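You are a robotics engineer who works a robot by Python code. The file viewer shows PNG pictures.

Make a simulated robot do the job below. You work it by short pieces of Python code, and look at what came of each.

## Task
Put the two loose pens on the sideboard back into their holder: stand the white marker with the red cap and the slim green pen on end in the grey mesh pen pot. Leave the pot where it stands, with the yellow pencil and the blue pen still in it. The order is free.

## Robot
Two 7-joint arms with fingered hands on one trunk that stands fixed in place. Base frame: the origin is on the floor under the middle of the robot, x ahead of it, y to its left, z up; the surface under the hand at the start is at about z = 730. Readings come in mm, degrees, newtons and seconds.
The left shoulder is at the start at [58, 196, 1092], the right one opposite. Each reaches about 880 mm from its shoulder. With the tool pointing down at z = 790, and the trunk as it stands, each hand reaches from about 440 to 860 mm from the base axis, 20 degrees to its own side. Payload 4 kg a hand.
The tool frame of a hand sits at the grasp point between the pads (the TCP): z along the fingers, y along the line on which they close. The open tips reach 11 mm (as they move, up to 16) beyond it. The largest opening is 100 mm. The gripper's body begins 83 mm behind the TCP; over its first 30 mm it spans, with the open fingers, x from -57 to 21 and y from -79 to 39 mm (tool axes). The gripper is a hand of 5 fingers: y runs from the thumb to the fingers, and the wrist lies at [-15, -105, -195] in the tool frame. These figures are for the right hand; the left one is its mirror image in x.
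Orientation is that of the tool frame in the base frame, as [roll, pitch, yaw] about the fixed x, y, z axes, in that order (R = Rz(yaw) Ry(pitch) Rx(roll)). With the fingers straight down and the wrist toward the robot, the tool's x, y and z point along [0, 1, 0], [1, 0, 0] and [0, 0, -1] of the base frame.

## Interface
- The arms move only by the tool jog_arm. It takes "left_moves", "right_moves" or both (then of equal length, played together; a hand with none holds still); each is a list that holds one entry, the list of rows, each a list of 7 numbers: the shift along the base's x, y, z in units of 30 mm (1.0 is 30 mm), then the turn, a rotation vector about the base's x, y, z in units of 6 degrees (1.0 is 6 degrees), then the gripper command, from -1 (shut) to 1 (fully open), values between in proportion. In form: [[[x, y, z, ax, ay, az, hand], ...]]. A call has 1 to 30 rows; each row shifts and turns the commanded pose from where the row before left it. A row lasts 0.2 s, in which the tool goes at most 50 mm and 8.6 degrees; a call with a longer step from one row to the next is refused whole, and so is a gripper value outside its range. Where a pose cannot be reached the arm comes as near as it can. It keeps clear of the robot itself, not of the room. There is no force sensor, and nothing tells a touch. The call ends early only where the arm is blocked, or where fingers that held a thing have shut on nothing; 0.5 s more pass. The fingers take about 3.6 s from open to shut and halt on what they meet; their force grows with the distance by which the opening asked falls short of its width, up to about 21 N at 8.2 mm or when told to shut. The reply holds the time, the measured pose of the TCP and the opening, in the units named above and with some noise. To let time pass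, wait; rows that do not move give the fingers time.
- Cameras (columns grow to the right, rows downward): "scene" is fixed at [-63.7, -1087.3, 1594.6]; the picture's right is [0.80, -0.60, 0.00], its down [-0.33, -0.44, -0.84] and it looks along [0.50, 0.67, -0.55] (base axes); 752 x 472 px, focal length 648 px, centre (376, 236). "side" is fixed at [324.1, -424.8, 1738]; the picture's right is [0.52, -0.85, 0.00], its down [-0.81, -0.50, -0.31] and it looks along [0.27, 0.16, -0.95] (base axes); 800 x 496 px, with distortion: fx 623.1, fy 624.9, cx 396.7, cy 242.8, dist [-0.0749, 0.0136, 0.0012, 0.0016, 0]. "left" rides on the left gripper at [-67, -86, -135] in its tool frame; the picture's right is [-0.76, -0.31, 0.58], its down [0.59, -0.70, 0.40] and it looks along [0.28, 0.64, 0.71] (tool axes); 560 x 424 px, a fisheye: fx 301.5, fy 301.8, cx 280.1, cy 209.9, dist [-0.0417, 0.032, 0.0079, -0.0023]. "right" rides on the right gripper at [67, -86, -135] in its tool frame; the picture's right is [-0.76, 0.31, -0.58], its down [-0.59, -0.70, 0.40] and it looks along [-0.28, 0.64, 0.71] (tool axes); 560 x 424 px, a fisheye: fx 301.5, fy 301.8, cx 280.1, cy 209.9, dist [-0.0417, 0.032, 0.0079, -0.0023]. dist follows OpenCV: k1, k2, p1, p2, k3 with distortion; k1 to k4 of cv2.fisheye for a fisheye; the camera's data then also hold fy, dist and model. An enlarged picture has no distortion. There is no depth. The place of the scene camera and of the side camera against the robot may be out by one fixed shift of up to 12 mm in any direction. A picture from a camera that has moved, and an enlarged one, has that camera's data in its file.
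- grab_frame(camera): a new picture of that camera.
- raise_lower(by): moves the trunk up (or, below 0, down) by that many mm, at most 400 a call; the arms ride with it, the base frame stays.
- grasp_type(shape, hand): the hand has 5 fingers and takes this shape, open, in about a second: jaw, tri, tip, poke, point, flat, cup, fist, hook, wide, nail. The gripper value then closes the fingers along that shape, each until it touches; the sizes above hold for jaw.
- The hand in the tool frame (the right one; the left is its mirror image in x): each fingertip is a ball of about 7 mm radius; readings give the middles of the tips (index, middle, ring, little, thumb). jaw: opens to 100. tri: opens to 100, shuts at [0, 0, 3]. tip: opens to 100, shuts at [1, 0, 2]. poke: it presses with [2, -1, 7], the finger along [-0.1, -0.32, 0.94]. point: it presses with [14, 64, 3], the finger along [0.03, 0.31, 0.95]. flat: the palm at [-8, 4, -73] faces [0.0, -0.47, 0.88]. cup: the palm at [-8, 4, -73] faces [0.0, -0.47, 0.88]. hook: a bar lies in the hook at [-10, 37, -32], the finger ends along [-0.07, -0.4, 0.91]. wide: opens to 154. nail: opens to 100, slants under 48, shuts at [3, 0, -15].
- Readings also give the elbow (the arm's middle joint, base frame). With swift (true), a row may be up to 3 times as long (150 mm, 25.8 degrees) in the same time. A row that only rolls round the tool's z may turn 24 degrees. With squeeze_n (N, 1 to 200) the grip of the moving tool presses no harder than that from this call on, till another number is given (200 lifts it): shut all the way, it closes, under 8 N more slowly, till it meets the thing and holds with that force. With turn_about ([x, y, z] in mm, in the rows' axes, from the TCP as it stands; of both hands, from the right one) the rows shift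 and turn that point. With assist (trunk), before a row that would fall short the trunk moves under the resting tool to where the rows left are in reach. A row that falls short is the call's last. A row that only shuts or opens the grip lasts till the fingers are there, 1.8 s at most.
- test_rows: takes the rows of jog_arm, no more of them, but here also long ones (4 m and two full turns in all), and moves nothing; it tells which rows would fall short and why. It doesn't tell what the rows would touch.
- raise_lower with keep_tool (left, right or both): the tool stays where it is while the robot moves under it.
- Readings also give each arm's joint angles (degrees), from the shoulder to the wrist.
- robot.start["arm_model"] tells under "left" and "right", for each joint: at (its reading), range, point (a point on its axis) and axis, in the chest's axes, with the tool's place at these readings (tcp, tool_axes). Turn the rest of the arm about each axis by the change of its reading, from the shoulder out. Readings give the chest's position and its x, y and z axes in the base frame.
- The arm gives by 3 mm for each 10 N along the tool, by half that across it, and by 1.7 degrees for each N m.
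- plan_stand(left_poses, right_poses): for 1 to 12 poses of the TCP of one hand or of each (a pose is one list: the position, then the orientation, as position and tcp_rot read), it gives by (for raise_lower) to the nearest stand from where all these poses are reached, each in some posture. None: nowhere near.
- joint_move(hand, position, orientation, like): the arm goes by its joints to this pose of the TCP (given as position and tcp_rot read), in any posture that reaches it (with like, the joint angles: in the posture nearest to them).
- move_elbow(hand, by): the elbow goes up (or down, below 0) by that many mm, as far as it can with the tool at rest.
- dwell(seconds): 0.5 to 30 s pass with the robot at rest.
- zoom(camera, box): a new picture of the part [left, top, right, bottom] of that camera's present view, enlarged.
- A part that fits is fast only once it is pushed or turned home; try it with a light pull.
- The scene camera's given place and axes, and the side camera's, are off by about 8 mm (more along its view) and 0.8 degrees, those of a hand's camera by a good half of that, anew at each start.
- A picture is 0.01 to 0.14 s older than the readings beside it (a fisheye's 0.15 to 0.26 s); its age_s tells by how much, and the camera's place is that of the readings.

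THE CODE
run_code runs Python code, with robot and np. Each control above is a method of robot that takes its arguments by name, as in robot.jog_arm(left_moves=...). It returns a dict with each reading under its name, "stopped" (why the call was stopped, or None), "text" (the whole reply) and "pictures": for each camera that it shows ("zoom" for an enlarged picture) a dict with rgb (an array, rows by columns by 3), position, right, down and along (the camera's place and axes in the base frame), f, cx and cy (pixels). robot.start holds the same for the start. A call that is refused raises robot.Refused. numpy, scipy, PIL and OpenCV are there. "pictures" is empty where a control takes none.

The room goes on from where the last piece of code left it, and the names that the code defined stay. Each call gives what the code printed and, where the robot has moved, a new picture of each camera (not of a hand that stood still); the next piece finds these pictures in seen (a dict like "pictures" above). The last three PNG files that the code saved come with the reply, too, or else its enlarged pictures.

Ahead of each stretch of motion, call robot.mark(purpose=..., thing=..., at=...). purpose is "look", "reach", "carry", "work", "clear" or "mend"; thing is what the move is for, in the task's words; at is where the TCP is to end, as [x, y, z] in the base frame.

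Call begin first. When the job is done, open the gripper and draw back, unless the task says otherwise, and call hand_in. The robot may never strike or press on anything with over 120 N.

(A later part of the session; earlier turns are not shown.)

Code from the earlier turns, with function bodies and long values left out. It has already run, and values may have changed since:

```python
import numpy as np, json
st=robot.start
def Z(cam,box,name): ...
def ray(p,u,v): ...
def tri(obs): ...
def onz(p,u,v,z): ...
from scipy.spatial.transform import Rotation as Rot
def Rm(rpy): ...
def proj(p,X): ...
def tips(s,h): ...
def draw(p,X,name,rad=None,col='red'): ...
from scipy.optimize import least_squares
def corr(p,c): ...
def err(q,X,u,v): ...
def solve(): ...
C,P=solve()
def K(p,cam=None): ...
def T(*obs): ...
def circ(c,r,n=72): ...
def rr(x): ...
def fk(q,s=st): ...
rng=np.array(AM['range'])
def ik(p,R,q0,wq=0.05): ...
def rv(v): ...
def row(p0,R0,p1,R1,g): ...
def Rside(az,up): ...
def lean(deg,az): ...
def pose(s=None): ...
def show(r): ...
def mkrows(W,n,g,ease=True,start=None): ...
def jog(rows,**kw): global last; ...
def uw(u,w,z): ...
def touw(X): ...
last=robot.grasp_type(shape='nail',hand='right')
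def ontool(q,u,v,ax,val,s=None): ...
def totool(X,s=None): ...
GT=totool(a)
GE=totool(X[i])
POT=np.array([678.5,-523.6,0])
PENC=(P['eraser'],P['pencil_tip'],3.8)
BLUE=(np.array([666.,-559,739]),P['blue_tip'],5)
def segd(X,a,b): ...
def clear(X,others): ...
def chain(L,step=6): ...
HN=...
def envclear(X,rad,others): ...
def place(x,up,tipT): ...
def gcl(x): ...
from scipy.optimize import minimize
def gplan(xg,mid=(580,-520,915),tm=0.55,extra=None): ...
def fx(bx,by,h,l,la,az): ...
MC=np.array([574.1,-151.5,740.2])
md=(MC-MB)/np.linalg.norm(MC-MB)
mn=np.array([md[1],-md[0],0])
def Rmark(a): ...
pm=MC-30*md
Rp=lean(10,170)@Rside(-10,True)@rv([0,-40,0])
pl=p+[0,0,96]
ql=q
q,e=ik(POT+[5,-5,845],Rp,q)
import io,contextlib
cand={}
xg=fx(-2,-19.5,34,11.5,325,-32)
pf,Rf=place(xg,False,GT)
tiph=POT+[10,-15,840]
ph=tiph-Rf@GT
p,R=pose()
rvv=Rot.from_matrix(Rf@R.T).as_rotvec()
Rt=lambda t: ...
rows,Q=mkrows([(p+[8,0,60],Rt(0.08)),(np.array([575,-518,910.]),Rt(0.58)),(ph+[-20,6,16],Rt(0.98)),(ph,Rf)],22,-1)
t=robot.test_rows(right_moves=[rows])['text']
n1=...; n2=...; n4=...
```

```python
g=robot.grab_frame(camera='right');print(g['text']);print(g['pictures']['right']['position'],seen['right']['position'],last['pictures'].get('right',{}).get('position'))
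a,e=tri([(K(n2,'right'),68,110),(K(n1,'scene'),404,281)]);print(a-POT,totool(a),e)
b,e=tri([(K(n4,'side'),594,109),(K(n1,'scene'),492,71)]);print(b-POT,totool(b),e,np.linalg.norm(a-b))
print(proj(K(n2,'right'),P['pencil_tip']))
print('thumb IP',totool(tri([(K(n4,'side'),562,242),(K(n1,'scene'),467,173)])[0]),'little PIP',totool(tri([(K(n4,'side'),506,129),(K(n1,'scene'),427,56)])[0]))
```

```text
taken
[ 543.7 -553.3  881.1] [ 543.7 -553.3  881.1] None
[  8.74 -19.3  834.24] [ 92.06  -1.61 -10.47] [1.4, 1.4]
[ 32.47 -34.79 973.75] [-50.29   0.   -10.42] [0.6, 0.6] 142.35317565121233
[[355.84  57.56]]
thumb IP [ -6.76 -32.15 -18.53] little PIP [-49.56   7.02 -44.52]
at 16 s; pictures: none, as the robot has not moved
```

```python
def camA(p):
    A=np.array([p['right'],p['down'],p['along']]).T;U,_,Vt=np.linalg.svd(A);return U@Vt
p0,R0=pose(st);cT=R0.T@(st['pictures']['right']['position']-p0);cR=R0.T@camA(st['pictures']['right']);print(cT)
def rest():
    global last
    c=robot.grab_frame(camera='right')['pictures']['right'];R=camA(c)@cR.T;p=c['position']-R@cT
    print('read',last['right_position'],'rest',p,'dR',np.degrees(Rot.from_matrix(R@pose()[1].T).as_rotvec()))
    last=dict(last);last['right_position']=p;last['right_tcp_rot']=Rot.from_matrix(R).as_euler('xyz',degrees=True)
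    return p,R
p,R=rest();print(totool(a),totool(b))
print(proj(K(n2,'right'),p+R@GT))
```

```text
[  67.45  -87.28 -133.8 ]
read [711.6, -557.8, 922.4] rest [ 712.3  -556.32  921.53] dR [-0.05  0.18 -0.18]
[ 91.17  -3.11 -10.27] [-51.18  -1.73 -10.53]
[[ 81.97 113.26]]
at 16 s; pictures: none, as the robot has not moved
```

```python
GT=np.array([90.5,-3.1,-10.4]);GE=np.array([-50.5,-1.7,-10.5])
pf2=pf+[-0.5,0.5,0]
rows,Q=mkrows([(pf2,Rf)],8,-1)
print(np.min([envclear(a+HN[:,:3]@A.T,HN[:,3],[PENC,BLUE]).min(1) for a,A in Q],0),np.min([envclear(a+(GT+np.linspace(0.1,1,24)[:,None]*(GE-GT))@A.T,5,[PENC,BLUE]).min(1) for a,A in Q],0))
t=robot.test_rows(right_moves=[rows])['text'];print(t)
if t.startswith('every'):
    robot.mark(purpose='carry',thing='slim green pen',at=[float(x) for x in pf2])
    r=jog(rows);print(pf2)
    n2=Z('right',[110,60,390,340],'n2.png')
    n1=Z('scene',[450,255,570,380],'n1.png')
    n4=Z('side',[510,205,650,335],'n4.png')
    rest()
```

```text
max step 11.85299640520766 0.0404291893591346
[15.23  5.25  4.2  40.51 36.56 73.86 57.76] [ 3.53 20.32  7.42 90.87 37.54 97.86 42.29]
every row is in reach
right fingertips at the last pose, as now bent (base frame): [[693.0, -541.0, 850.0], [658.0, -546.0, 868.0], [652.0, -548.0, 884.0], [648.0, -543.0, 895.0], [684.0, -558.0, 852.0]]
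stopped None
clock 18.4
right_position [702.9, -555.8, 851.0]
right_tcp_rot [178.6, 78.5, 146.7]
right_opening 3.1
right_fingertips [[4.5, 8.1, -16.3], [-7.7, -15.2, -46.8], [-23.4, -19.0, -52.8], [-32.7, -17.0, -60.5], [3.3, -11.4, -14.7]]
right_joint angles [-66.7, 126.4, 15.4, 66.9, -74.5, -42.0, 117.9]
right_elbow [270.7, -466.9, 1122.6]
chest position [38.4, -0.2, 1095.8]
[ 702.35 -557.44  851.12]
n2.png {'position': array([ 534.1, -551.3,  813. ]), 'right': array([-0.19,  0.47,  0.86]), 'down': array([ 0.06, -0.87,  0.49]), 'along': array([0.98, 0.15, 0.14]), 'f': 482.7, 'cx': 349.7, 'cy': 303.4, 'age_s': 0.184, 'rgb': (560, 560, 3)}
n1.png {'position': array([  -63.7, -1087.3,  1594.6]), 'right': array([ 0.8, -0.6,  0. ]), 'down': array([-0.33, -0.44, -0.84]), 'along': array([ 0.5 ,  0.67, -0.55]), 'f': 2448.4, 'cx': -130.0, 'cy': -71.7, 'age_s': 0.053, 'rgb': (472, 752, 3)}
n4.png {'position': array([ 324.1, -424.8, 1738. ]), 'right': array([ 0.52, -0.85,  0.  ]), 'down': array([-0.81, -0.5 , -0.31]), 'along': array([ 0.27,  0.16, -0.95]), 'f': 2370.0, 'cx': -303.3, 'cy': 145.5, 'age_s': 0.092, 'rgb': (499, 800, 3)}
read [702.9, -555.8, 851.0] rest [ 702.83 -553.78  852.94] dR [ 0.07 -0.03  0.04]
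at 18 s; pictures: scene, right, side, n2.png, n1.png, n4.png
```

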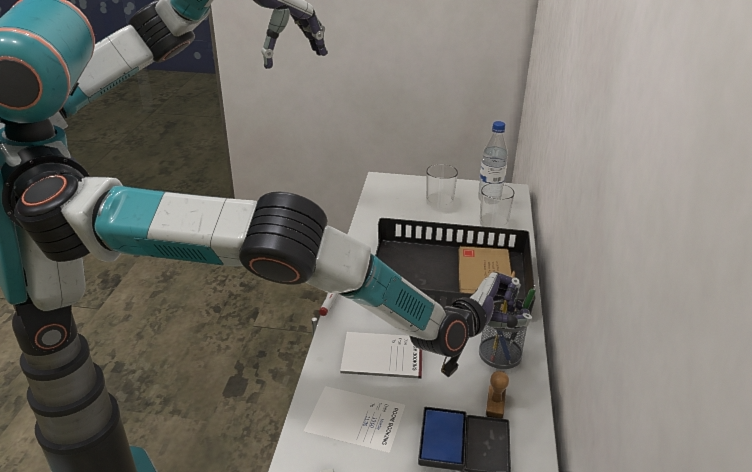

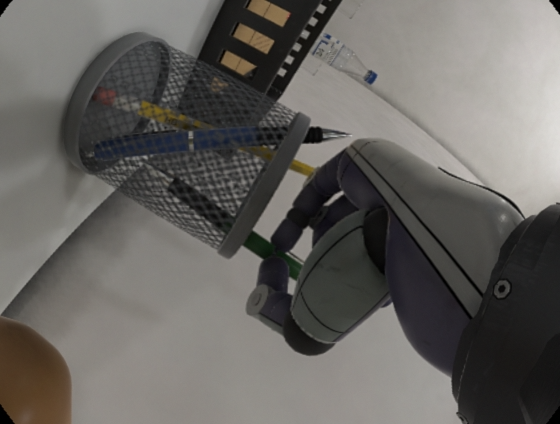

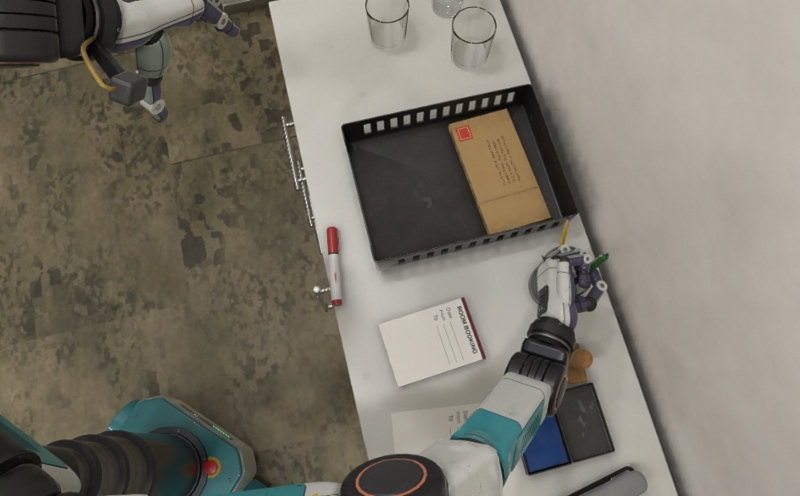

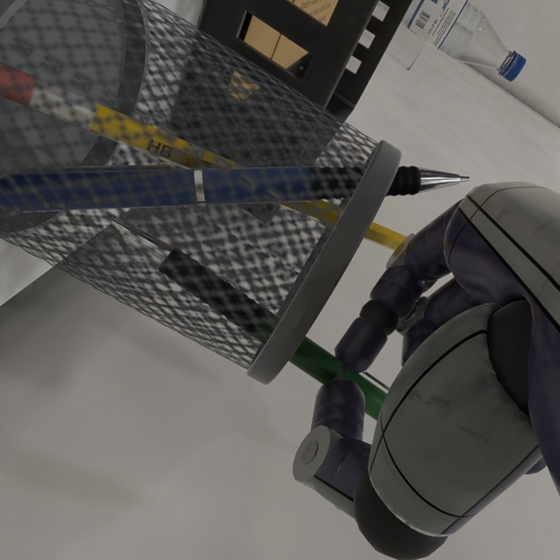

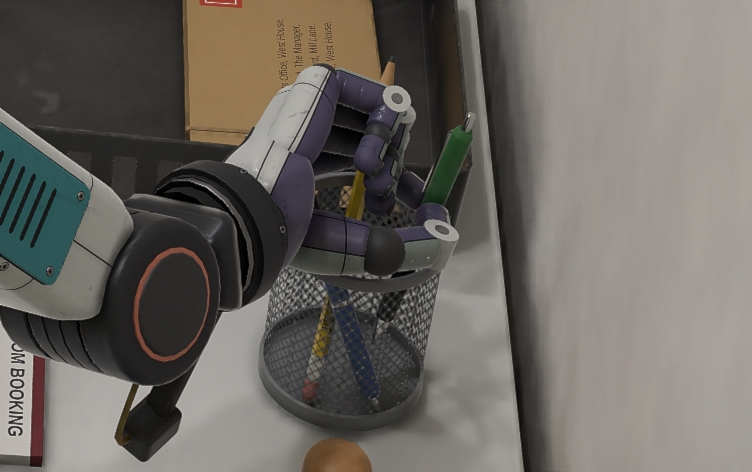

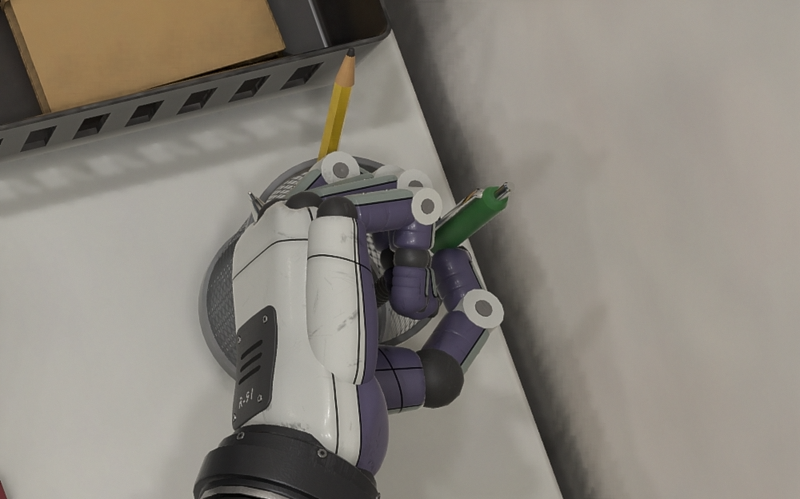

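```python
p,R=pose();print(envclear(p+HN[:,:3]@R.T,HN[:,3],[PENC,BLUE]).min(1))
ip=ontool(K(n4,'side'),339,168,0,-5);print('index PIP',ip,segd(p+R@(ip+[12,0,0]),*PENC[:2]))
robot.mark(purpose='clear',thing='slim green pen',at=[float(x) for x in p])
r=jog([[0,0,0,0,0,0,-0.66],[0,0,0,0,0,0,-0.66]])
n2=Z('right',[50,20,390,340],'n2.png')
n1=Z('scene',[450,255,570,380],'n1.png')
n4=Z('side',[510,205,650,335],'n4.png')
rest()
```

```text
[15.36  5.71  2.31 42.73 45.   73.   60.06]
index PIP [ -5.    38.65 -38.07] [22.49]
stopped None
clock 20.9
right_position [701.6, -558.0, 853.0]
right_tcp_rot [178.6, 78.5, 146.7]
right_opening 17.5
right_fingertips [[3.8, 15.3, -14.1], [-7.9, -11.9, -33.4], [-22.7, -17.6, -41.1], [-32.7, -15.5, -49.6], [3.1, -17.1, -15.6]]
right_joint angles [-66.5, 126.2, 15.2, 66.9, -74.9, -42.1, 118.2]
right_elbow [267.9, -466.2, 1122.1]
chest position [38.4, -0.2, 1095.8]
n2.png {'position': array([ 532. , -553.8,  811.9]), 'right': array([-0.19,  0.47,  0.86]), 'down': array([ 0.06, -0.87,  0.49]), 'along': array([0.98, 0.15, 0.14]), 'f': 341.7, 'cx': 404.7, 'cy': 344.0, 'age_s': 0.177, 'rgb': (560, 560, 3)}
n1.png {'position': array([  -63.7, -1087.3,  1594.6]), 'right': array([ 0.8, -0.6,  0. ]), 'down': array([-0.33, -0.44, -0.84]), 'along': array([ 0.5 ,  0.67, -0.55]), 'f': 2448.4, 'cx': -130.0, 'cy': -71.7, 'age_s': 0.046, 'rgb': (472, 752, 3)}
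n4.png {'position': array([ 324.1, -424.8, 1738. ]), 'right': array([ 0.52, -0.85,  0.  ]), 'down': array([-0.81, -0.5 , -0.31]), 'along': array([ 0.27,  0.16, -0.95]), 'f': 2370.0, 'cx': -303.3, 'cy': 145.5, 'age_s': 0.085, 'rgb': (499, 800, 3)}
read [701.6, -558.0, 853.0] rest [ 700.83 -556.38  851.41] dR [0.15 0.11 0.02]
at 21 s; pictures: scene, right, side, n2.png, n1.png, n4.png
```

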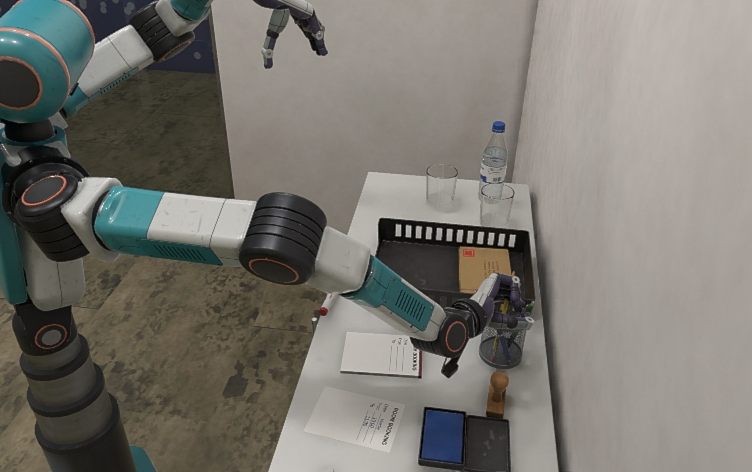

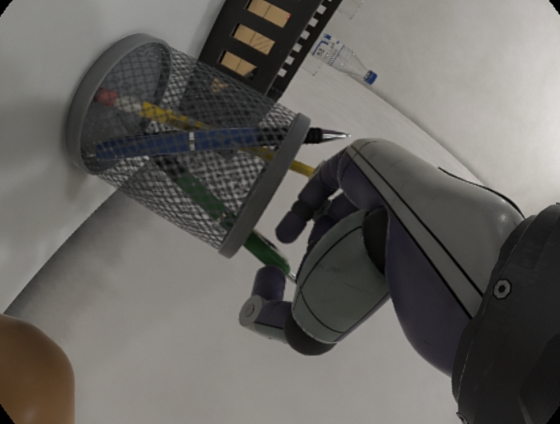

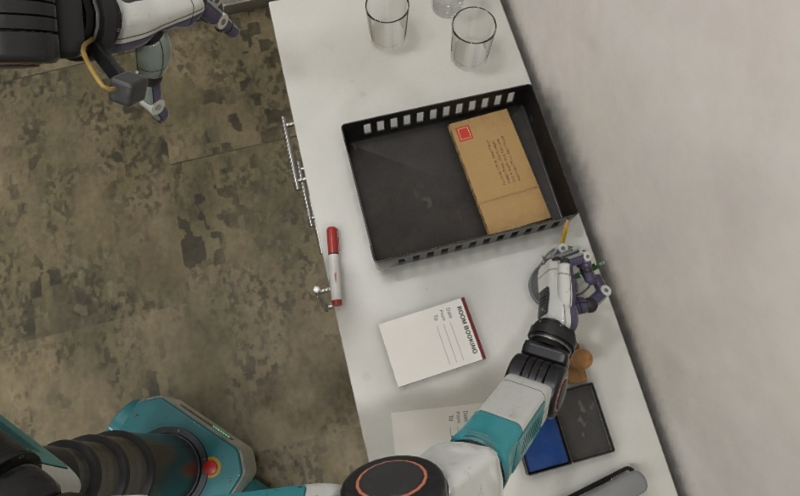

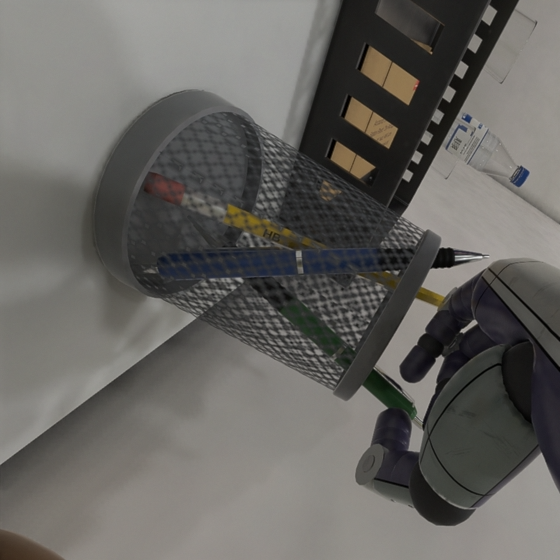

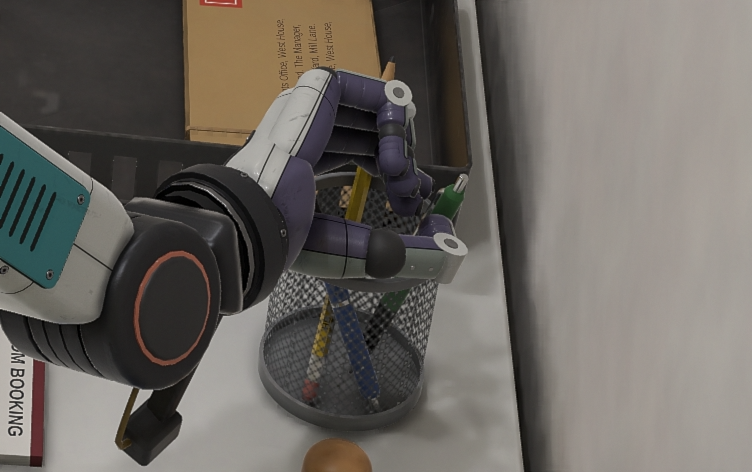

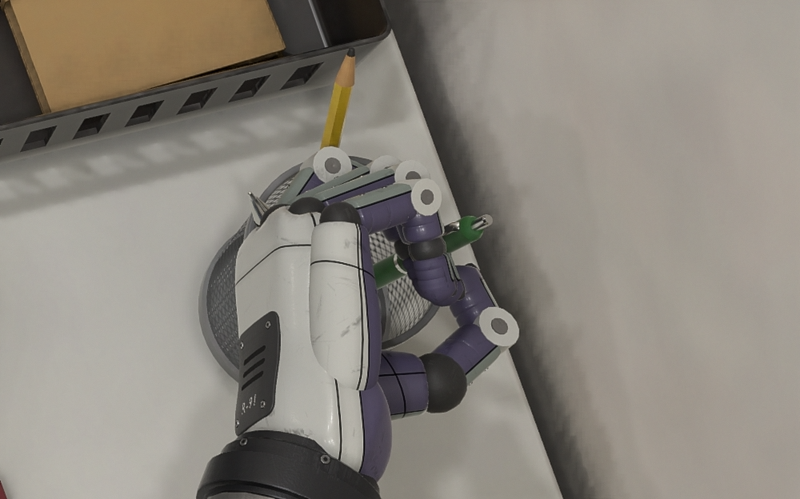

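```python
gt,e=tri([(K(n4,'side'),490,219),(K(n1,'scene'),464,176)]);print(gt-POT,e,totool(gt))
gb,e=tri([(K(n4,'side'),399,268),(K(n2,'right'),340,351)]);print(gb-POT,e)
GREEN=(gt+(gb-gt)/np.linalg.norm(gb-gt)*141,gt,5);print(GREEN[0]-POT)
p,R=pose();Rk=Rmark(8);pm=MC-23*md+1.2*mn
rvv=Rot.from_matrix(Rk@R.T).as_rotvec();print(np.degrees(np.linalg.norm(rvv)))
Rt=lambda t:Rot.from_rotvec(t*rvv).as_matrix()@R
W=[(p+[-2,0,45],R),(np.array([640,-490,935.]),Rt(0.3)),(np.array([570,-300,910.]),Rt(0.85)),(pm+[-5,-12,130],Rk),(pm,Rk)]
rows,Q=mkrows(W,30,-0.66)
q=last['right_joint angles']
for a,A in Q:
    q,e=ik(a,A,q)
    print(a.round(),envclear(a+HN[:,:3]@A.T,HN[:,3],[PENC,BLUE,GREEN]).min(1).round(),q.round(),round(e,1))
print(robot.test_rows(right_moves=[rows])['text'])
```

```text
[ 22.29 -36.15 871.51] [0.5, 0.5] [-20.05  -2.76  -2.36]
[  9.32 -21.79 814.76] [0.3, 0.3]
[ -8.2   -2.37 738.05]
124.89834208979248
max step 40.18350465143329 7.57871618417388
[ 701. -556.  851.] [15.  7.  4.  1. 42. 45. 74. 59.] [-66. 126.  15.  67. -75. -42. 118.] 0.0
[ 701. -556.  864.] [27. 14. 12.  3. 46. 45. 84. 72.] [-63. 125.  14.  69. -75. -41. 118.] 0.0
[ 700. -556.  888.] [ 50.  27.  31.  13.  58.  45. 103.  96.] [-58. 124.  13.  72. -77. -38. 118.] 0.0
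[ 697. -555.  903.] [ 64.  37.  43.  26.  70.  49. 117. 111.] [-54. 123.  12.  74. -76. -36. 117.] 0.0
[ 690. -550.  913.] [ 73.  46.  52.  38.  88.  59. 127. 121.] [-50. 122.  11.  79. -70. -34. 111.] 0.0
[ 681. -541.  921.] [ 79.  57.  61.  53. 112.  75. 136. 131.] [-45. 122.   8.  85. -57. -34. 103.] 0.0
[ 670. -529.  927.] [ 84.  69.  71.  68. 117.  95. 145. 142.] [-40. 125.   4.  91. -42. -37.  97.] 0.0
[ 659. -516.  932.] [ 89.  78.  75.  85. 124. 114. 152. 152.] [-37. 128.   1.  97. -29. -41.  93.] 0.0
[ 648. -502.  934.] [ 94.  87.  79. 101. 133. 127. 157. 162.] [-35. 131.   0. 102. -17. -45.  92.] 0.0
[ 640. -489.  935.] [ 99.  94.  82. 115. 143. 139. 158. 171.] [-34. 134.   0. 105.  -8. -48.  91.] 0.0
[ 633. -477.  935.] [105. 101.  86. 125. 153. 150. 154. 178.] [-34. 136.   1. 108.   0. -51.  91.] 0.0
[ 626. -464.  934.] [112. 109.  91. 136. 164. 160. 150. 184.] [-34. 138.   3. 109.   8. -53.  92.] 0.0
[ 619. -451.  933.] [121. 117.  97. 147. 176. 171. 148. 184.] [-34. 140.   5. 111.  16. -55.  93.] 0.0
[ 613. -438.  932.] [130. 125. 103. 158. 189. 182. 149. 183.] [-34. 141.   7. 112.  23. -57.  93.] 0.0
[ 607. -424.  930.] [137. 134. 110. 169. 204. 192. 145. 183.] [-34. 143.   9. 112.  30. -59.  95.] 0.0
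[ 601. -409.  928.] [144. 143. 118. 181. 219. 203. 139. 182.] [-35. 144.  12. 113.  37. -61.  96.] 0.0
[ 596. -393.  926.] [152. 153. 128. 193. 234. 213. 133. 181.] [-35. 145.  15. 112.  44. -63.  97.] 0.0
[ 590. -376.  923.] [161. 162. 138. 204. 246. 224. 127. 180.] [-36. 146.  17. 112.  50. -65.  99.] 0.0
[ 585. -359.  920.] [172. 171. 150. 216. 255. 236. 122. 179.] [-37. 147.  21. 112.  56. -67. 101.] 0.0
[ 580. -340.  917.] [184. 182. 161. 230. 266. 248. 117. 177.] [-38. 147.  25. 111.  61. -70. 102.] 0.0
[ 575. -320.  913.] [195. 194. 173. 245. 278. 262. 112. 176.] [-40. 147.  29. 110.  65. -73. 104.] 0.0
[ 570. -298.  910.] [208. 208. 187. 261. 292. 278. 109. 174.] [-43. 147.  33. 110.  69. -76. 107.] 0.0
[ 564. -267.  904.] [229. 230. 208. 284. 314. 300. 107. 170.] [-47. 147.  40. 108.  73. -81. 110.] 0.0
[ 558. -228.  895.] [254. 258. 235. 313. 344. 329. 106. 164.] [-54. 147.  50. 107.  74. -88. 115.] 0.0
[ 553. -195.  883.] [277. 284. 260. 337. 370. 354.  95. 154.] [-62. 147.  61. 105.  73. -95. 119.] 0.0
[ 551. -178.  869.] [287. 297. 271. 347. 381. 366.  84. 141.] [-66. 147.  64. 105.  72. -96. 121.] 5.3
[ 551. -173.  848.] [286. 300. 272. 346. 381. 370.  66. 120.] [-66. 147.  62. 106.  71. -92. 123.] 12.7
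[ 552. -169.  818.] [285. 304. 273. 340. 379. 372.  42.  90.] [-66. 147.  57. 107.  70. -86. 126.] 22.9
[ 554. -167.  782.] [285. 308. 277. 332. 377. 372.  13.  53.] [-66. 147.  52. 108.  68. -79. 128.] 36.4
[ 555. -166.  754.] [285. 310. 281. 327. 377. 372.  -5.  26.] [-66. 147.  48. 108.  66. -74. 130.] 47.5
[ 556. -166.  740.] [285. 312. 284. 325. 377. 371.  -6.  12.] [-66. 147.  46. 108.  65. -71. 131.] 53.8
right hand would fall short: row 25, 26, 27, 28, 29, 30 (row 25: joint 1, 2 at its end (1 is at the shoulder); short by 9.0 mm and 1.0 degrees; another posture of the arm reaches the last pose; with assist the robot looks for a place from which the rows are in reach)
right fingertips at the last pose, as now bent (base frame): [[572.0, -176.0, 754.0], [548.0, -159.0, 774.0], [534.0, -163.0, 784.0], [528.0, -169.0, 794.0], [552.0, -150.0, 755.0]]
at 21 s; pictures: scene, side
```

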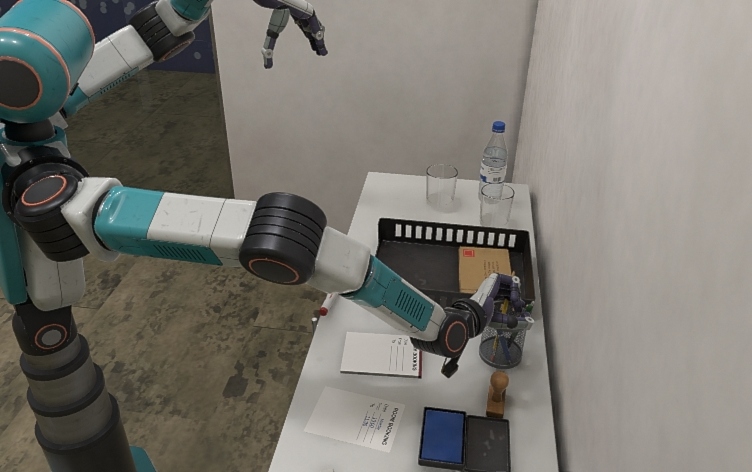

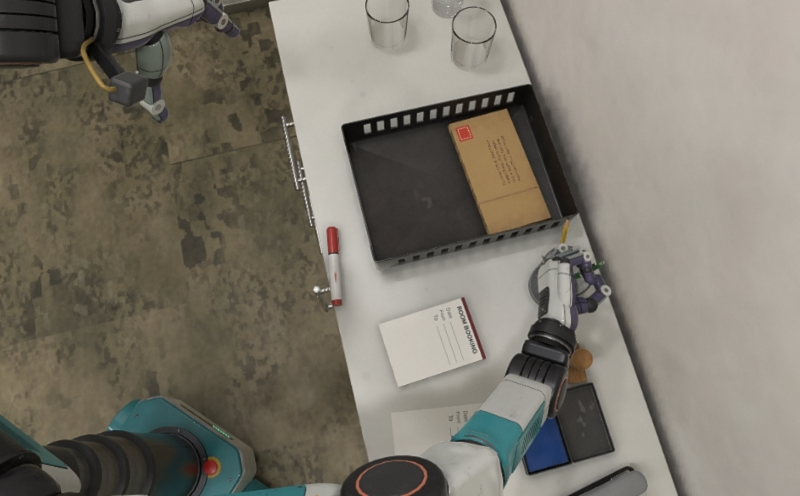

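```python
q=last['right_joint angles'];qs=[]
for a,A in Q:
    q,e=ik(a,A,q);qs.append(q)
phm=pm+[-15,-15,120];Rh=Rmark(4)
Rp=lean(12,0)@Rside(10,True)@rv([0,-8,0])
for like in([40,0,-14,90,-30,-100,40],[50,30,-50,95,0,-100,50],[75,45,-80,100,30,-100,70],[100,45,-100,100,50,-95,90]):
    qh,e=ik(phm,Rh,like);print('hover',qh.round(),round(e,1),fk(qh)[2][3].round())
    q=qh
    for t in np.linspace(0,1,7): q,e=ik(phm+(pm-phm)*t,Rk,q)
    print('  grasp',q.round(),round(e,1),fk(q)[2][3].round())
    with contextlib.redirect_stdout(io.StringIO()): _,Q4=mkrows([(pm+[0,0,70],Rk),(POT+[20,0,960],Rp),(POT+[20,0,860],Rp)],24,0,start=(pm,Rk))
    L=[]
    for a,A in Q4: q,e=ik(a,A,q);L.append(q)
    print('  pot',q.round(),round(e,1),fk(q)[2][3].round(),'j6',np.array(L)[:,5].min().round(),np.array(L)[:,5].max().round())
    for i in(5,9,14,20):
        F=[fk(qs[i]+(qh-qs[i])*t) for t in np.linspace(0,1,13)]
        print('    from',i,np.min([envclear(a+HN[:,:3]@A.T,HN[:,3],[PENC,BLUE,GREEN]).min(1) for a,A,J in F],0).round(),[F[k][0].round().tolist() for k in(0,3,6,9)])
```

```text
hover [  39.  -15.   -5.  109.  -51. -115.   29.] 0.0 [ 257. -103.  826.]
  grasp [  30.  -17.   -4.   96.  -51. -100.   40.] 0.0 [215. -94. 802.]
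  pot [ 45.   2.  46.  83.   4. -42.  49.] 0.0 [ 287. -228.  835.] j6 -110.0 -42.0
    from 5 [79. 57. 61. 53. 80. 62. 18. 18.] [[681.0, -541.0, 921.0], [540.0, -692.0, 966.0], [446.0, -677.0, 862.0], [482.0, -481.0, 773.0]]
    from 9 [ 99.  94.  82. 115.  79. 103.  26.  41.] [[640.0, -489.0, 935.0], [540.0, -636.0, 960.0], [474.0, -627.0, 864.0], [503.0, -453.0, 789.0]]
    from 14 [108. 134. 110. 149.  81. 119.  24.  41.] [[607.0, -424.0, 930.0], [528.0, -604.0, 969.0], [464.0, -620.0, 868.0], [498.0, -453.0, 785.0]]
    from 20 [124. 149. 141. 165.  81. 127.  16.  25.] [[575.0, -320.0, 913.0], [512.0, -575.0, 980.0], [431.0, -632.0, 863.0], [477.0, -463.0, 762.0]]
hover [  87.   38.  -83.  109.   51. -115.  114.] 0.2 [ 342. -386. 1042.]
  grasp [  81.   31.  -94.   96.   46. -104.  117.] 0.0 [ 355. -348. 1002.]
  pot [ 59.  67. -67.  83.  -3. -41. 172.] 0.0 [ 192. -501. 1001.] j6 -111.0 -41.0
    from 5 [79. 57. 61. 53. 34. 44. -5. 12.] [[681.0, -541.0, 921.0], [538.0, -721.0, 958.0], [489.0, -668.0, 810.0], [556.0, -409.0, 756.0]]
    from 9 [ 99.  94.  82. 115.  68.  93.  12.  19.] [[640.0, -489.0, 935.0], [488.0, -678.0, 938.0], [444.0, -611.0, 795.0], [515.0, -383.0, 757.0]]
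    from 14 [137. 134. 110. 158. 107. 129.  27.  35.] [[607.0, -424.0, 930.0], [459.0, -632.0, 950.0], [408.0, -584.0, 811.0], [487.0, -377.0, 765.0]]
    from 20 [162. 183. 157. 197. 137. 170.  28.  45.] [[575.0, -320.0, 913.0], [453.0, -571.0, 967.0], [387.0, -562.0, 837.0], [466.0, -375.0, 775.0]]
hover [  87.   38.  -83.  109.   51. -115.  114.] 0.1 [ 342. -386. 1042.]
  grasp [  81.   31.  -94.   96.   46. -104.  117.] 0.0 [ 355. -348. 1002.]
  pot [ 59.  67. -67.  83.  -3. -41. 172.] 0.0 [ 192. -501. 1001.] j6 -111.0 -41.0
    from 5 [79. 57. 61. 53. 33. 44. -5. 12.] [[681.0, -541.0, 921.0], [538.0, -721.0, 958.0], [489.0, -668.0, 810.0], [556.0, -409.0, 756.0]]
    from 9 [ 99.  94.  82. 115.  68.  93.  12.  19.] [[640.0, -489.0, 935.0], [488.0, -678.0, 938.0], [444.0, -611.0, 795.0], [515.0, -383.0, 757.0]]
    from 14 [137. 134. 110. 158. 107. 129.  27.  35.] [[607.0, -424.0, 930.0], [459.0, -632.0, 950.0], [408.0, -583.0, 811.0], [487.0, -377.0, 765.0]]
    from 20 [162. 183. 157. 197. 137. 170.  28.  45.] [[575.0, -320.0, 913.0], [453.0, -571.0, 967.0], [387.0, -561.0, 837.0], [466.0, -374.0, 775.0]]
hover [  96.   39.  -95.  109.   58. -108.  119.] 0.0 [ 346. -386. 1084.]
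  grasp [  86.   31. -101.   96.   51. -100.  120.] 0.0 [ 363. -345. 1026.]
  pot [ 59.  67. -67.  83.  -3. -41. 172.] 0.0 [ 192. -501. 1001.] j6 -107.0 -41.0
    from 5 [ 68.  57.  61.  53.  18.  43. -12.   6.] [[681.0, -541.0, 921.0], [532.0, -725.0, 947.0], [496.0, -652.0, 791.0], [568.0, -380.0, 752.0]]
    from 9 [ 99.  94.  82. 115.  69.  92.   4.  13.] [[640.0, -489.0, 935.0], [479.0, -681.0, 929.0], [445.0, -595.0, 778.0], [521.0, -357.0, 753.0]]
    from 14 [137. 134. 110. 160. 109. 129.  22.  25.] [[607.0, -424.0, 930.0], [450.0, -636.0, 943.0], [408.0, -569.0, 795.0], [491.0, -351.0, 761.0]]
    from 20 [169. 185. 158. 197. 140. 172.  30.  39.] [[575.0, -320.0, 913.0], [446.0, -574.0, 963.0], [388.0, -548.0, 823.0], [472.0, -348.0, 772.0]]
at 21 s; pictures: none, as the robot has not moved
```

```python
p,R=pose();q00=np.array(last['right_joint angles'])
def simrows(Q,q):
    L=[]
    for a,A in Q: q,e=ik(a,A,q);L.append(np.r_[q,e])
    return np.array(L)
def ikel(p,R,q0,ey):
    def f(q):
        a,B,J=fk(q);return np.r_[a-p,200*Rot.from_matrix(B@R.T).as_rotvec(),0.1*(J[3][1]-ey)]
    S=least_squares(f,q0,bounds=(rng[:,0],rng[:,1]));return S.x,np.linalg.norm(S.fun[:6])
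Bs=[]
for pb,ab in((pm+[-25,-35,120],-15),(pm+[-30,-100,130],-10)):
    for ey in(-200,-300,-370):
        qb,e=ikel(pb,Rmark(ab),[40,10,-24,100,-20,-100,50],ey);Bs.append((pb,ab,qb));print(pb,ey,qb.round(),round(e,1),fk(qb)[2][3].round())
for pa,ta in(([540,-520,930],0.5),([500,-510,920],0.65),([470,-500,900],0.8),([480,-480,900],0.5),([450,-470,870],0.7)):
    pa=np.array(pa,float)
    with contextlib.redirect_stdout(io.StringIO()): rows,Q=mkrows([(p+[-3,2,45],R),(p+[-45,10,80],Rt(0.1)),(pa,Rt(ta))],16,-0.66)
    qa=simrows(Q,q00)[-1,:7];print(pa,ta,qa.round(),fk(qa)[2][3].round())
    for pb,ab,qb in Bs:
        F=[fk(qa+(qb-qa)*t) for t in np.linspace(0,1,13)];X=np.array([f[0] for f in F])
        print('    len',np.linalg.norm(np.diff(X,axis=0),axis=1).sum().round(),'straight',np.linalg.norm(pb-pa).round(),'dev',segd(X,pa,pb).max().round(),'zmin',X[:,2].min().round(),X[6].round())
```

```text
[ 531.39 -201.23  860.12] -200 [  32.   -0.   -7.  124.  -25. -115.   49.] 0.4 [ 227. -192.  791.]
[ 531.39 -201.23  860.12] -300 [  31.    4.  -10.  125.  -21. -115.   53.] 4.6 [ 225. -213.  790.]
[ 531.39 -201.23  860.12] -370 [  31.    8.  -12.  125.  -16. -115.   58.] 8.9 [ 224. -238.  792.]
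[ 526.39 -266.23  870.12] -200 [  34.   -1.    4.  123.  -27. -115.   34.] 0.4 [ 242. -190.  799.]
[ 526.39 -266.23  870.12] -300 [  34.    1.    2.  124.  -25. -115.   36.] 4.0 [ 238. -204.  797.]
[ 526.39 -266.23  870.12] -370 [  33.    4.    1.  124.  -22. -115.   39.] 7.2 [ 234. -219.  795.]
[ 540. -520.  930.] 0.5 [-18. 131. -11. 118.  10. -53.  95.] [ 181. -460. 1277.]
    len 439.0 straight 326.0 dev 86.0 zmin 824.0 [ 503. -505.  852.]
    len 443.0 straight 326.0 dev 90.0 zmin 820.0 [ 500. -504.  848.]
    len 449.0 straight 326.0 dev 94.0 zmin 817.0 [ 497. -504.  845.]
    len 348.0 straight 261.0 dev 50.0 zmin 859.0 [ 510. -529.  901.]
    len 349.0 straight 261.0 dev 54.0 zmin 856.0 [ 509. -527.  896.]
    len 351.0 straight 261.0 dev 57.0 zmin 854.0 [ 507. -526.  891.]
[ 500. -510.  920.] 0.65 [-15. 133. -12. 122.  28. -55.  99.] [ 172. -453. 1291.]
    len 394.0 straight 316.0 dev 72.0 zmin 826.0 [ 501. -480.  846.]
    len 399.0 straight 316.0 dev 76.0 zmin 822.0 [ 497. -480.  842.]
    len 405.0 straight 316.0 dev 80.0 zmin 818.0 [ 492. -480.  838.]
    len 294.0 straight 250.0 dev 35.0 zmin 863.0 [ 511. -504.  894.]
    len 296.0 straight 250.0 dev 38.0 zmin 860.0 [ 509. -502.  889.]
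    len 298.0 straight 250.0 dev 41.0 zmin 857.0 [ 506. -500.  884.]
[ 470. -500.  900.] 0.8 [-14. 132. -10. 123.  45. -56. 103.] [ 168. -455. 1290.]
    len 378.0 straight 308.0 dev 71.0 zmin 819.0 [ 495. -462.  829.]
    len 382.0 straight 308.0 dev 74.0 zmin 815.0 [ 490. -462.  825.]
    len 386.0 straight 308.0 dev 77.0 zmin 810.0 [ 485. -462.  821.]
    len 284.0 straight 242.0 dev 43.0 zmin 860.0 [ 508. -485.  876.]
    len 284.0 straight 242.0 dev 44.0 zmin 857.0 [ 505. -484.  871.]
    len 284.0 straight 242.0 dev 45.0 zmin 854.0 [ 502. -482.  866.]
[ 480. -480.  900.] 0.5 [-16. 126. -15. 132.   5. -66.  95.] [ 163. -480. 1258.]
    len 341.0 straight 286.0 dev 48.0 zmin 836.0 [ 489. -466.  863.]
    len 345.0 straight 286.0 dev 52.0 zmin 832.0 [ 487. -465.  858.]
    len 350.0 straight 286.0 dev 56.0 zmin 829.0 [ 483. -464.  854.]
    len 284.0 straight 221.0 dev 33.0 zmin 865.0 [ 496. -490.  909.]
    len 279.0 straight 221.0 dev 29.0 zmin 863.0 [ 495. -488.  904.]
    len 276.0 straight 221.0 dev 26.0 zmin 861.0 [ 493. -487.  899.]
[ 450. -470.  870.] 0.7 [-19. 125.  -8. 132.  27. -69. 105.] [ 172. -478. 1253.]
    len 338.0 straight 281.0 dev 49.0 zmin 824.0 [ 478. -456.  839.]
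    len 340.0 straight 281.0 dev 51.0 zmin 821.0 [ 475. -455.  835.]
    len 343.0 straight 281.0 dev 53.0 zmin 817.0 [ 470. -454.  831.]
    len 281.0 straight 218.0 dev 43.0 zmin 859.0 [ 488. -481.  883.]
    len 276.0 straight 218.0 dev 38.0 zmin 856.0 [ 486. -479.  878.]
    len 272.0 straight 218.0 dev 34.0 zmin 854.0 [ 484. -477.  874.]
at 21 s; pictures: none, as the robot has not moved
```

```python
As=[]
for pa,ta in(([540,-510,935],0.5),([510,-490,925],0.6),([520,-470,935],0.7)):
    pa=np.array(pa,float)
    with contextlib.redirect_stdout(io.StringIO()): rows,Q=mkrows([(p+[-3,2,45],R),(p+[-45,10,80],Rt(0.1)),(pa,Rt(ta))],16,-0.66)
    qa=simrows(Q,q00)[-1,:7];As.append((pa,ta,qa));print(pa,ta,qa.round())
for pb,tilt in((pm+[-15,-45,115],20),(pm+[-10,-80,130],25),(pm+[-5,-50,130],30)):
  Rb=rv([0,-tilt,0])@Rmark(0)
  for ey in(-170,-260):
    qb,e=ikel(pb,Rb,[40,10,-24,100,-20,-90,50],ey)
    with contextlib.redirect_stdout(io.StringIO()): _,Q5=mkrows([(pm+[0,0,35],Rk),(pm,Rk)],12,0,start=(pb,Rb));_,Q4=mkrows([(pm+[0,0,50],Rk),(POT+[20,0,960],Rp),(POT+[20,0,860],Rp)],24,0,start=(pm,Rk))
    L=simrows(Q5+Q4,qb)
    print(pb,tilt,ey,qb.round(),round(e,1),fk(qb)[2][3].round(),'\n  grasp',L[12].round(),'pot',L[-1].round(),'j6min',L[:,5].min().round())
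    for pa,ta,qa in As:
        F=[fk(qa+(qb-qa)*t) for t in np.linspace(0,1,13)];X=np.array([f[0] for f in F])
        print('    len',np.linalg.norm(np.diff(X,axis=0),axis=1).sum().round(),'straight',np.linalg.norm(pb-pa).round(),'dev',segd(X,pa,pb).max().round(),'zmin',X[:,2].min().round(),np.min([envclear(a+HN[:,:3]@A.T,HN[:,3],[PENC,BLUE,GREEN]).min(1) for a,A,J in F],0).round())
```

```text
[ 540. -510.  935.] 0.5 [-18. 132. -11. 120.  12. -54.  95.]
[ 510. -490.  925.] 0.6 [-17. 133.  -9. 124.  24. -59.  98.]
[ 520. -470.  935.] 0.7 [-19. 137.  -2. 121.  42. -57.  99.]
[ 541.39 -211.23  855.12] 20 -170 [  26.   -4.   -9.  125.  -37. -101.   47.] 0.0 [ 195. -170.  776.] 
  grasp [  32.   -8.  -13.   96.  -41. -107.   47.    0.] pot [ 42.   6.  40.  83.   4. -42.  58.   0.] j6min -115.0
    len 411.0 straight 309.0 dev 89.0 zmin 821.0 [120. 165. 126. 165. 117. 179.  37.  71.]
    len 378.0 straight 289.0 dev 78.0 zmin 823.0 [128. 173. 131. 178. 131. 201.  37.  75.]
    len 426.0 straight 272.0 dev 103.0 zmin 813.0 [118. 164. 127. 170. 119. 189.  36.  67.]
[ 541.39 -211.23  855.12] 20 -260 [  30.   12.  -20.  125.  -24. -110.   63.] 0.0 [ 214. -260.  790.] 
  grasp [  32.   -7.  -14.   96.  -40. -108.   48.    0.] pot [ 42.   6.  40.  83.   4. -42.  58.   0.] j6min -115.0
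    len 447.0 straight 309.0 dev 100.0 zmin 815.0 [124. 169. 132. 165. 111. 176.  39.  68.]
    len 414.0 straight 289.0 dev 88.0 zmin 816.0 [130. 176. 137. 183. 124. 197.  41.  71.]
    len 464.0 straight 272.0 dev 113.0 zmin 808.0 [125. 170. 134. 177. 117. 186.  38.  65.]
[ 546.39 -246.23  870.12] 25 -170 [ 25.  -4.  -2. 128. -34. -95.  44.] 0.0 [ 189. -170.  773.] 
  grasp [  31.  -10.  -10.   96.  -44. -106.   45.    0.] pot [ 42.   5.  41.  83.   4. -42.  56.   0.] j6min -113.0
    len 338.0 straight 272.0 dev 65.0 zmin 848.0 [122. 169. 130. 165. 130. 181.  52.  96.]
    len 305.0 straight 253.0 dev 54.0 zmin 851.0 [131. 176. 135. 180. 144. 205.  54. 100.]
    len 345.0 straight 234.0 dev 77.0 zmin 841.0 [125. 170. 128. 172. 134. 194.  51.  94.]
[ 546.39 -246.23  870.12] 25 -260 [  27.   12.  -12.  128.  -24. -103.   59.] 0.0 [ 198. -260.  783.] 
  grasp [  32.   -7.  -13.   96.  -40. -108.   48.    0.] pot [ 42.   6.  40.  83.   4. -42.  58.   0.] j6min -115.0
    len 369.0 straight 272.0 dev 78.0 zmin 840.0 [126. 169. 132. 165. 124. 179.  51.  90.]
    len 336.0 straight 253.0 dev 66.0 zmin 841.0 [135. 180. 137. 183. 137. 202.  52.  93.]
    len 381.0 straight 234.0 dev 89.0 zmin 833.0 [128. 174. 132. 178. 128. 191.  50.  88.]
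[ 551.39 -216.23  870.12] 30 -170 [ 22.  -4.  -9. 128. -37. -91.  51.] 0.0 [ 175. -170.  768.] 
  grasp [  31.   -9.  -11.   96.  -42. -107.   46.    0.] pot [ 42.   5.  40.  83.   4. -42.  57.   0.] j6min -114.0
    len 390.0 straight 301.0 dev 86.0 zmin 828.0 [119. 165. 127. 164. 123. 182.  34.  74.]
    len 356.0 straight 282.0 dev 76.0 zmin 830.0 [130. 174. 133. 179. 138. 206.  36.  78.]
    len 397.0 straight 264.0 dev 98.0 zmin 820.0 [121. 167. 126. 172. 128. 195.  32.  71.]
[ 551.39 -216.23  870.12] 30 -260 [  26.   12.  -18.  128.  -28. -100.   66.] 0.0 [ 193. -260.  781.] 
  grasp [  32.   -7.  -13.   96.  -40. -108.   48.    0.] pot [ 42.   6.  40.  83.   4. -42.  58.   0.] j6min -115.0
    len 416.0 straight 301.0 dev 94.0 zmin 824.0 [125. 169. 131. 165. 118. 179.  38.  72.]
    len 385.0 straight 282.0 dev 83.0 zmin 825.0 [133. 178. 137. 183. 132. 202.  39.  75.]
    len 431.0 straight 264.0 dev 106.0 zmin 816.0 [125. 171. 133. 177. 122. 191.  38.  70.]
at 21 s; pictures: none, as the robot has not moved
```

```python
pa=np.array([510,-490,927.])
rows,Q=mkrows([(p+[-5,3,45],R),(p+[-45,12,80],Rt(0.1)),(pa,Rt(0.58))],15,-0.66)
print([envclear(a+HN[:,:3]@A.T,HN[:,3],[PENC,BLUE,GREEN]).min(1).round() for a,A in Q[:6]])
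t=robot.test_rows(right_moves=[rows])['text'];print(t)
if t.startswith('every'):
    robot.mark(purpose='clear',thing='slim green pen',at=[float(x) for x in pa])
    r=jog(rows)
    n1=Z('scene',[450,255,570,380],'n1.png')
    n4=Z('side',[510,205,650,335],'n4.png')
    rest()
```

```text
max step 29.35074657991196 7.77771118422797
[array([15.,  7.,  4.,  1., 42., 45., 74., 59.]), array([27., 14., 12.,  4., 47., 45., 84., 72.]), array([ 50.,  29.,  29.,  14.,  61.,  48., 103.,  96.]), array([ 74.,  50.,  51.,  41.,  88.,  61., 128., 121.]), array([ 91.,  77.,  72.,  68., 111.,  85., 152., 141.]), array([ 95.,  91.,  79.,  81., 109., 105., 160., 146.])]
every row is in reach
right fingertips at the last pose, as now bent (base frame): [[525.0, -480.0, 941.0], [492.0, -474.0, 953.0], [482.0, -480.0, 966.0], [478.0, -483.0, 978.0], [494.0, -476.0, 932.0]]
stopped None
clock 24.3
right_position [511.4, -491.1, 928.9]
right_tcp_rot [157.4, 34.1, 69.1]
right_opening 17.5
right_fingertips [[3.8, 15.3, -14.1], [-7.9, -11.9, -33.4], [-22.7, -17.6, -41.1], [-32.7, -15.5, -49.6], [3.1, -17.1, -15.6]]
right_joint angles [-14.8, 125.9, -6.5, 124.9, 22.7, -61.6, 89.6]
right_elbow [163.1, -477.7, 1263.0]
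chest position [39.2, -0.5, 1094.7]
n1.png {'position': array([  -63.7, -1087.3,  1594.6]), 'right': array([ 0.8, -0.6,  0. ]), 'down': array([-0.33, -0.44, -0.84]), 'along': array([ 0.5 ,  0.67, -0.55]), 'f': 2448.4, 'cx': -130.0, 'cy': -71.7, 'age_s': 0.049, 'rgb': (472, 752, 3)}
n4.png {'position': array([ 324.1, -424.8, 1738. ]), 'right': array([ 0.52, -0.85,  0.  ]), 'down': array([-0.81, -0.5 , -0.31]), 'along': array([ 0.27,  0.16, -0.95]), 'f': 2370.0, 'cx': -303.3, 'cy': 145.5, 'age_s': 0.088, 'rgb': (499, 800, 3)}
read [511.4, -491.1, 928.9] rest [ 510.74 -489.26  927.61] dR [0.18 0.1  0.08]
at 24 s; pictures: scene, right, side, n1.png, n4.png
```

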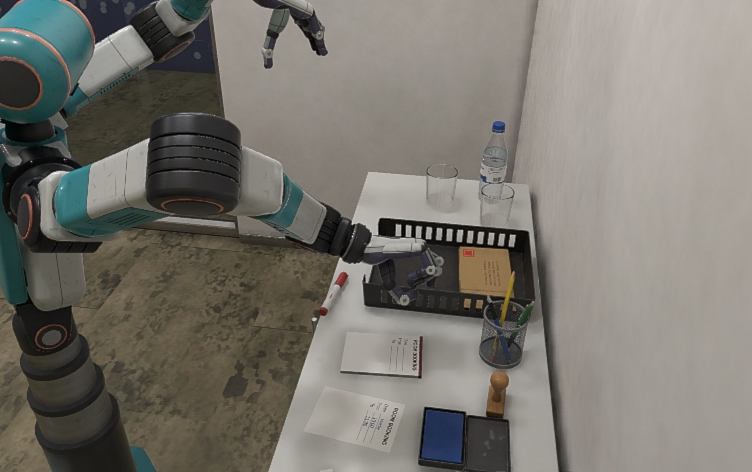

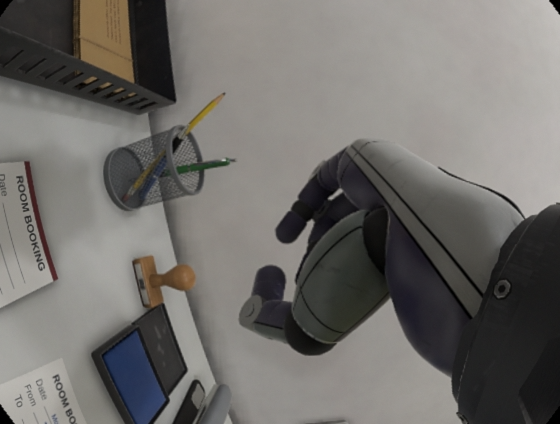

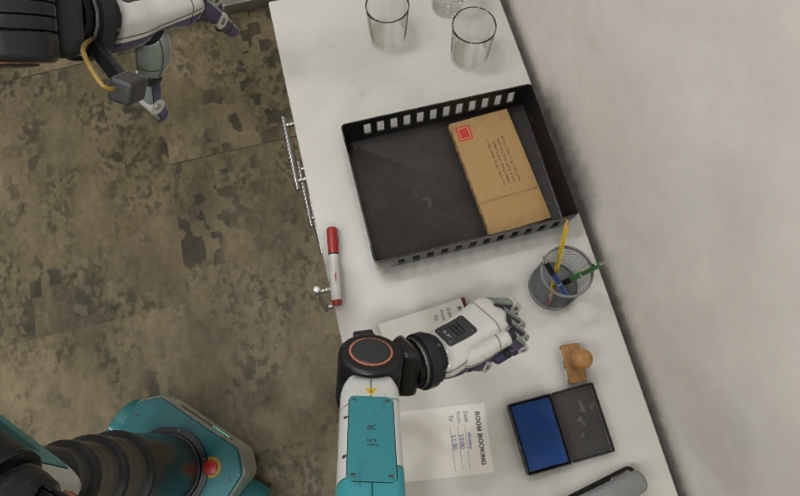

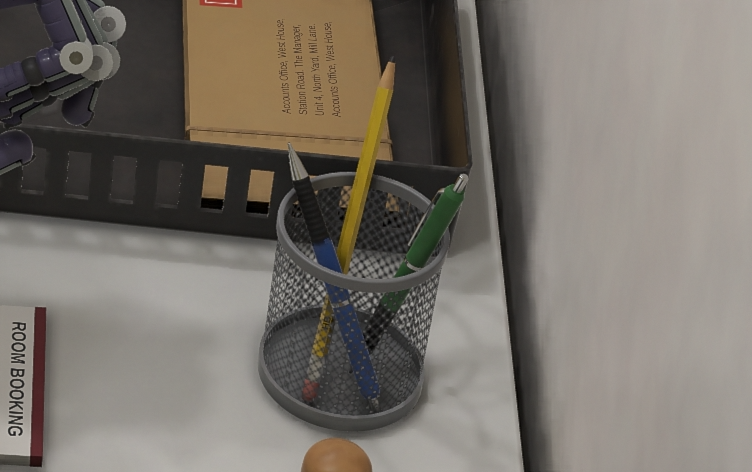

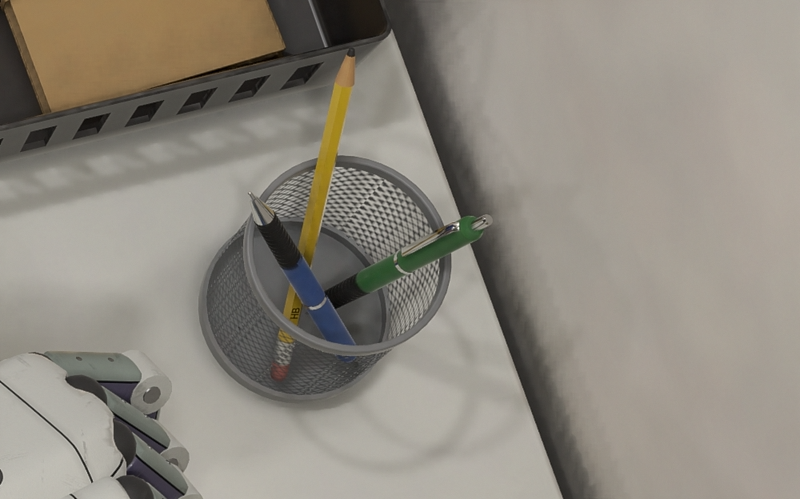

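```python
potpic=(n1,n4)
pb=pm+[-10,-80,132];Rb=rv([0,-25,0])@Rmark(0)
qb,e=ikel(pb,Rb,[25,0,-5,128,-30,-95,50],-200);qa=np.array(last['right_joint angles'])
F=[fk(qa+(qb-qa)*t) for t in np.linspace(0,1,13)];X=np.array([f[0] for f in F])
print(qb.round(),'dev',segd(X,X[0],pb).max().round(),'zmin',X[:,2].min().round(),np.min([envclear(a+HN[:,:3]@A.T,HN[:,3],[PENC,BLUE,GREEN]).min(1) for a,A,J in F],0).round())
robot.mark(purpose='reach',thing='white marker with the red cap',at=[float(x) for x in pm])
last=robot.joint_move(hand='right',position=[float(x) for x in pb],orientation=[float(x) for x in Rot.from_matrix(Rb).as_euler('xyz',degrees=True)],like=[float(x) for x in qb]);show(last)
if last['stopped'] is None:
    last=robot.grasp_type(shape='tri',hand='right');show(last)
rest()
```

```text
[ 25.   1.  -6. 128. -31. -98.  48.] dev 58.0 zmin 849.0 [134. 179. 137. 182. 144. 206.  56. 100.]
stopped None
clock 28.2
right_position [546.6, -246.8, 872.8]
right_tcp_rot [164.6, -19.6, 39.5]
right_opening 17.5
right_fingertips [[3.8, 15.3, -14.1], [-7.9, -11.9, -33.4], [-22.7, -17.6, -41.1], [-32.7, -15.5, -49.6], [3.1, -17.1, -15.6]]
right_joint angles [46.2, 44.7, -43.8, 127.7, 5.0, -110.4, 99.4]
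right_elbow [235.7, -423.0, 902.1]
chest position [38.7, -0.2, 1094.9]
stopped None
clock 29.1
right_position [546.5, -247.0, 872.9]
right_tcp_rot [164.6, -19.6, 39.5]
right_opening 95.8
right_fingertips [[7.9, 54.0, 1.0], [-8.3, 50.5, 4.1], [-22.7, -17.6, -41.1], [-32.7, -15.5, -49.6], [1.0, -56.1, 2.9]]
right_joint angles [46.2, 44.7, -43.8, 127.7, 5.0, -110.3, 99.4]
right_elbow [235.7, -423.0, 902.1]
chest position [39.3, -1.4, 1095.0]
read [546.5, -247.0, 872.9] rest [ 545.76 -247.53  873.38] dR [ 0.12 -0.12  0.11]
at 29 s; pictures: scene, right, side
```

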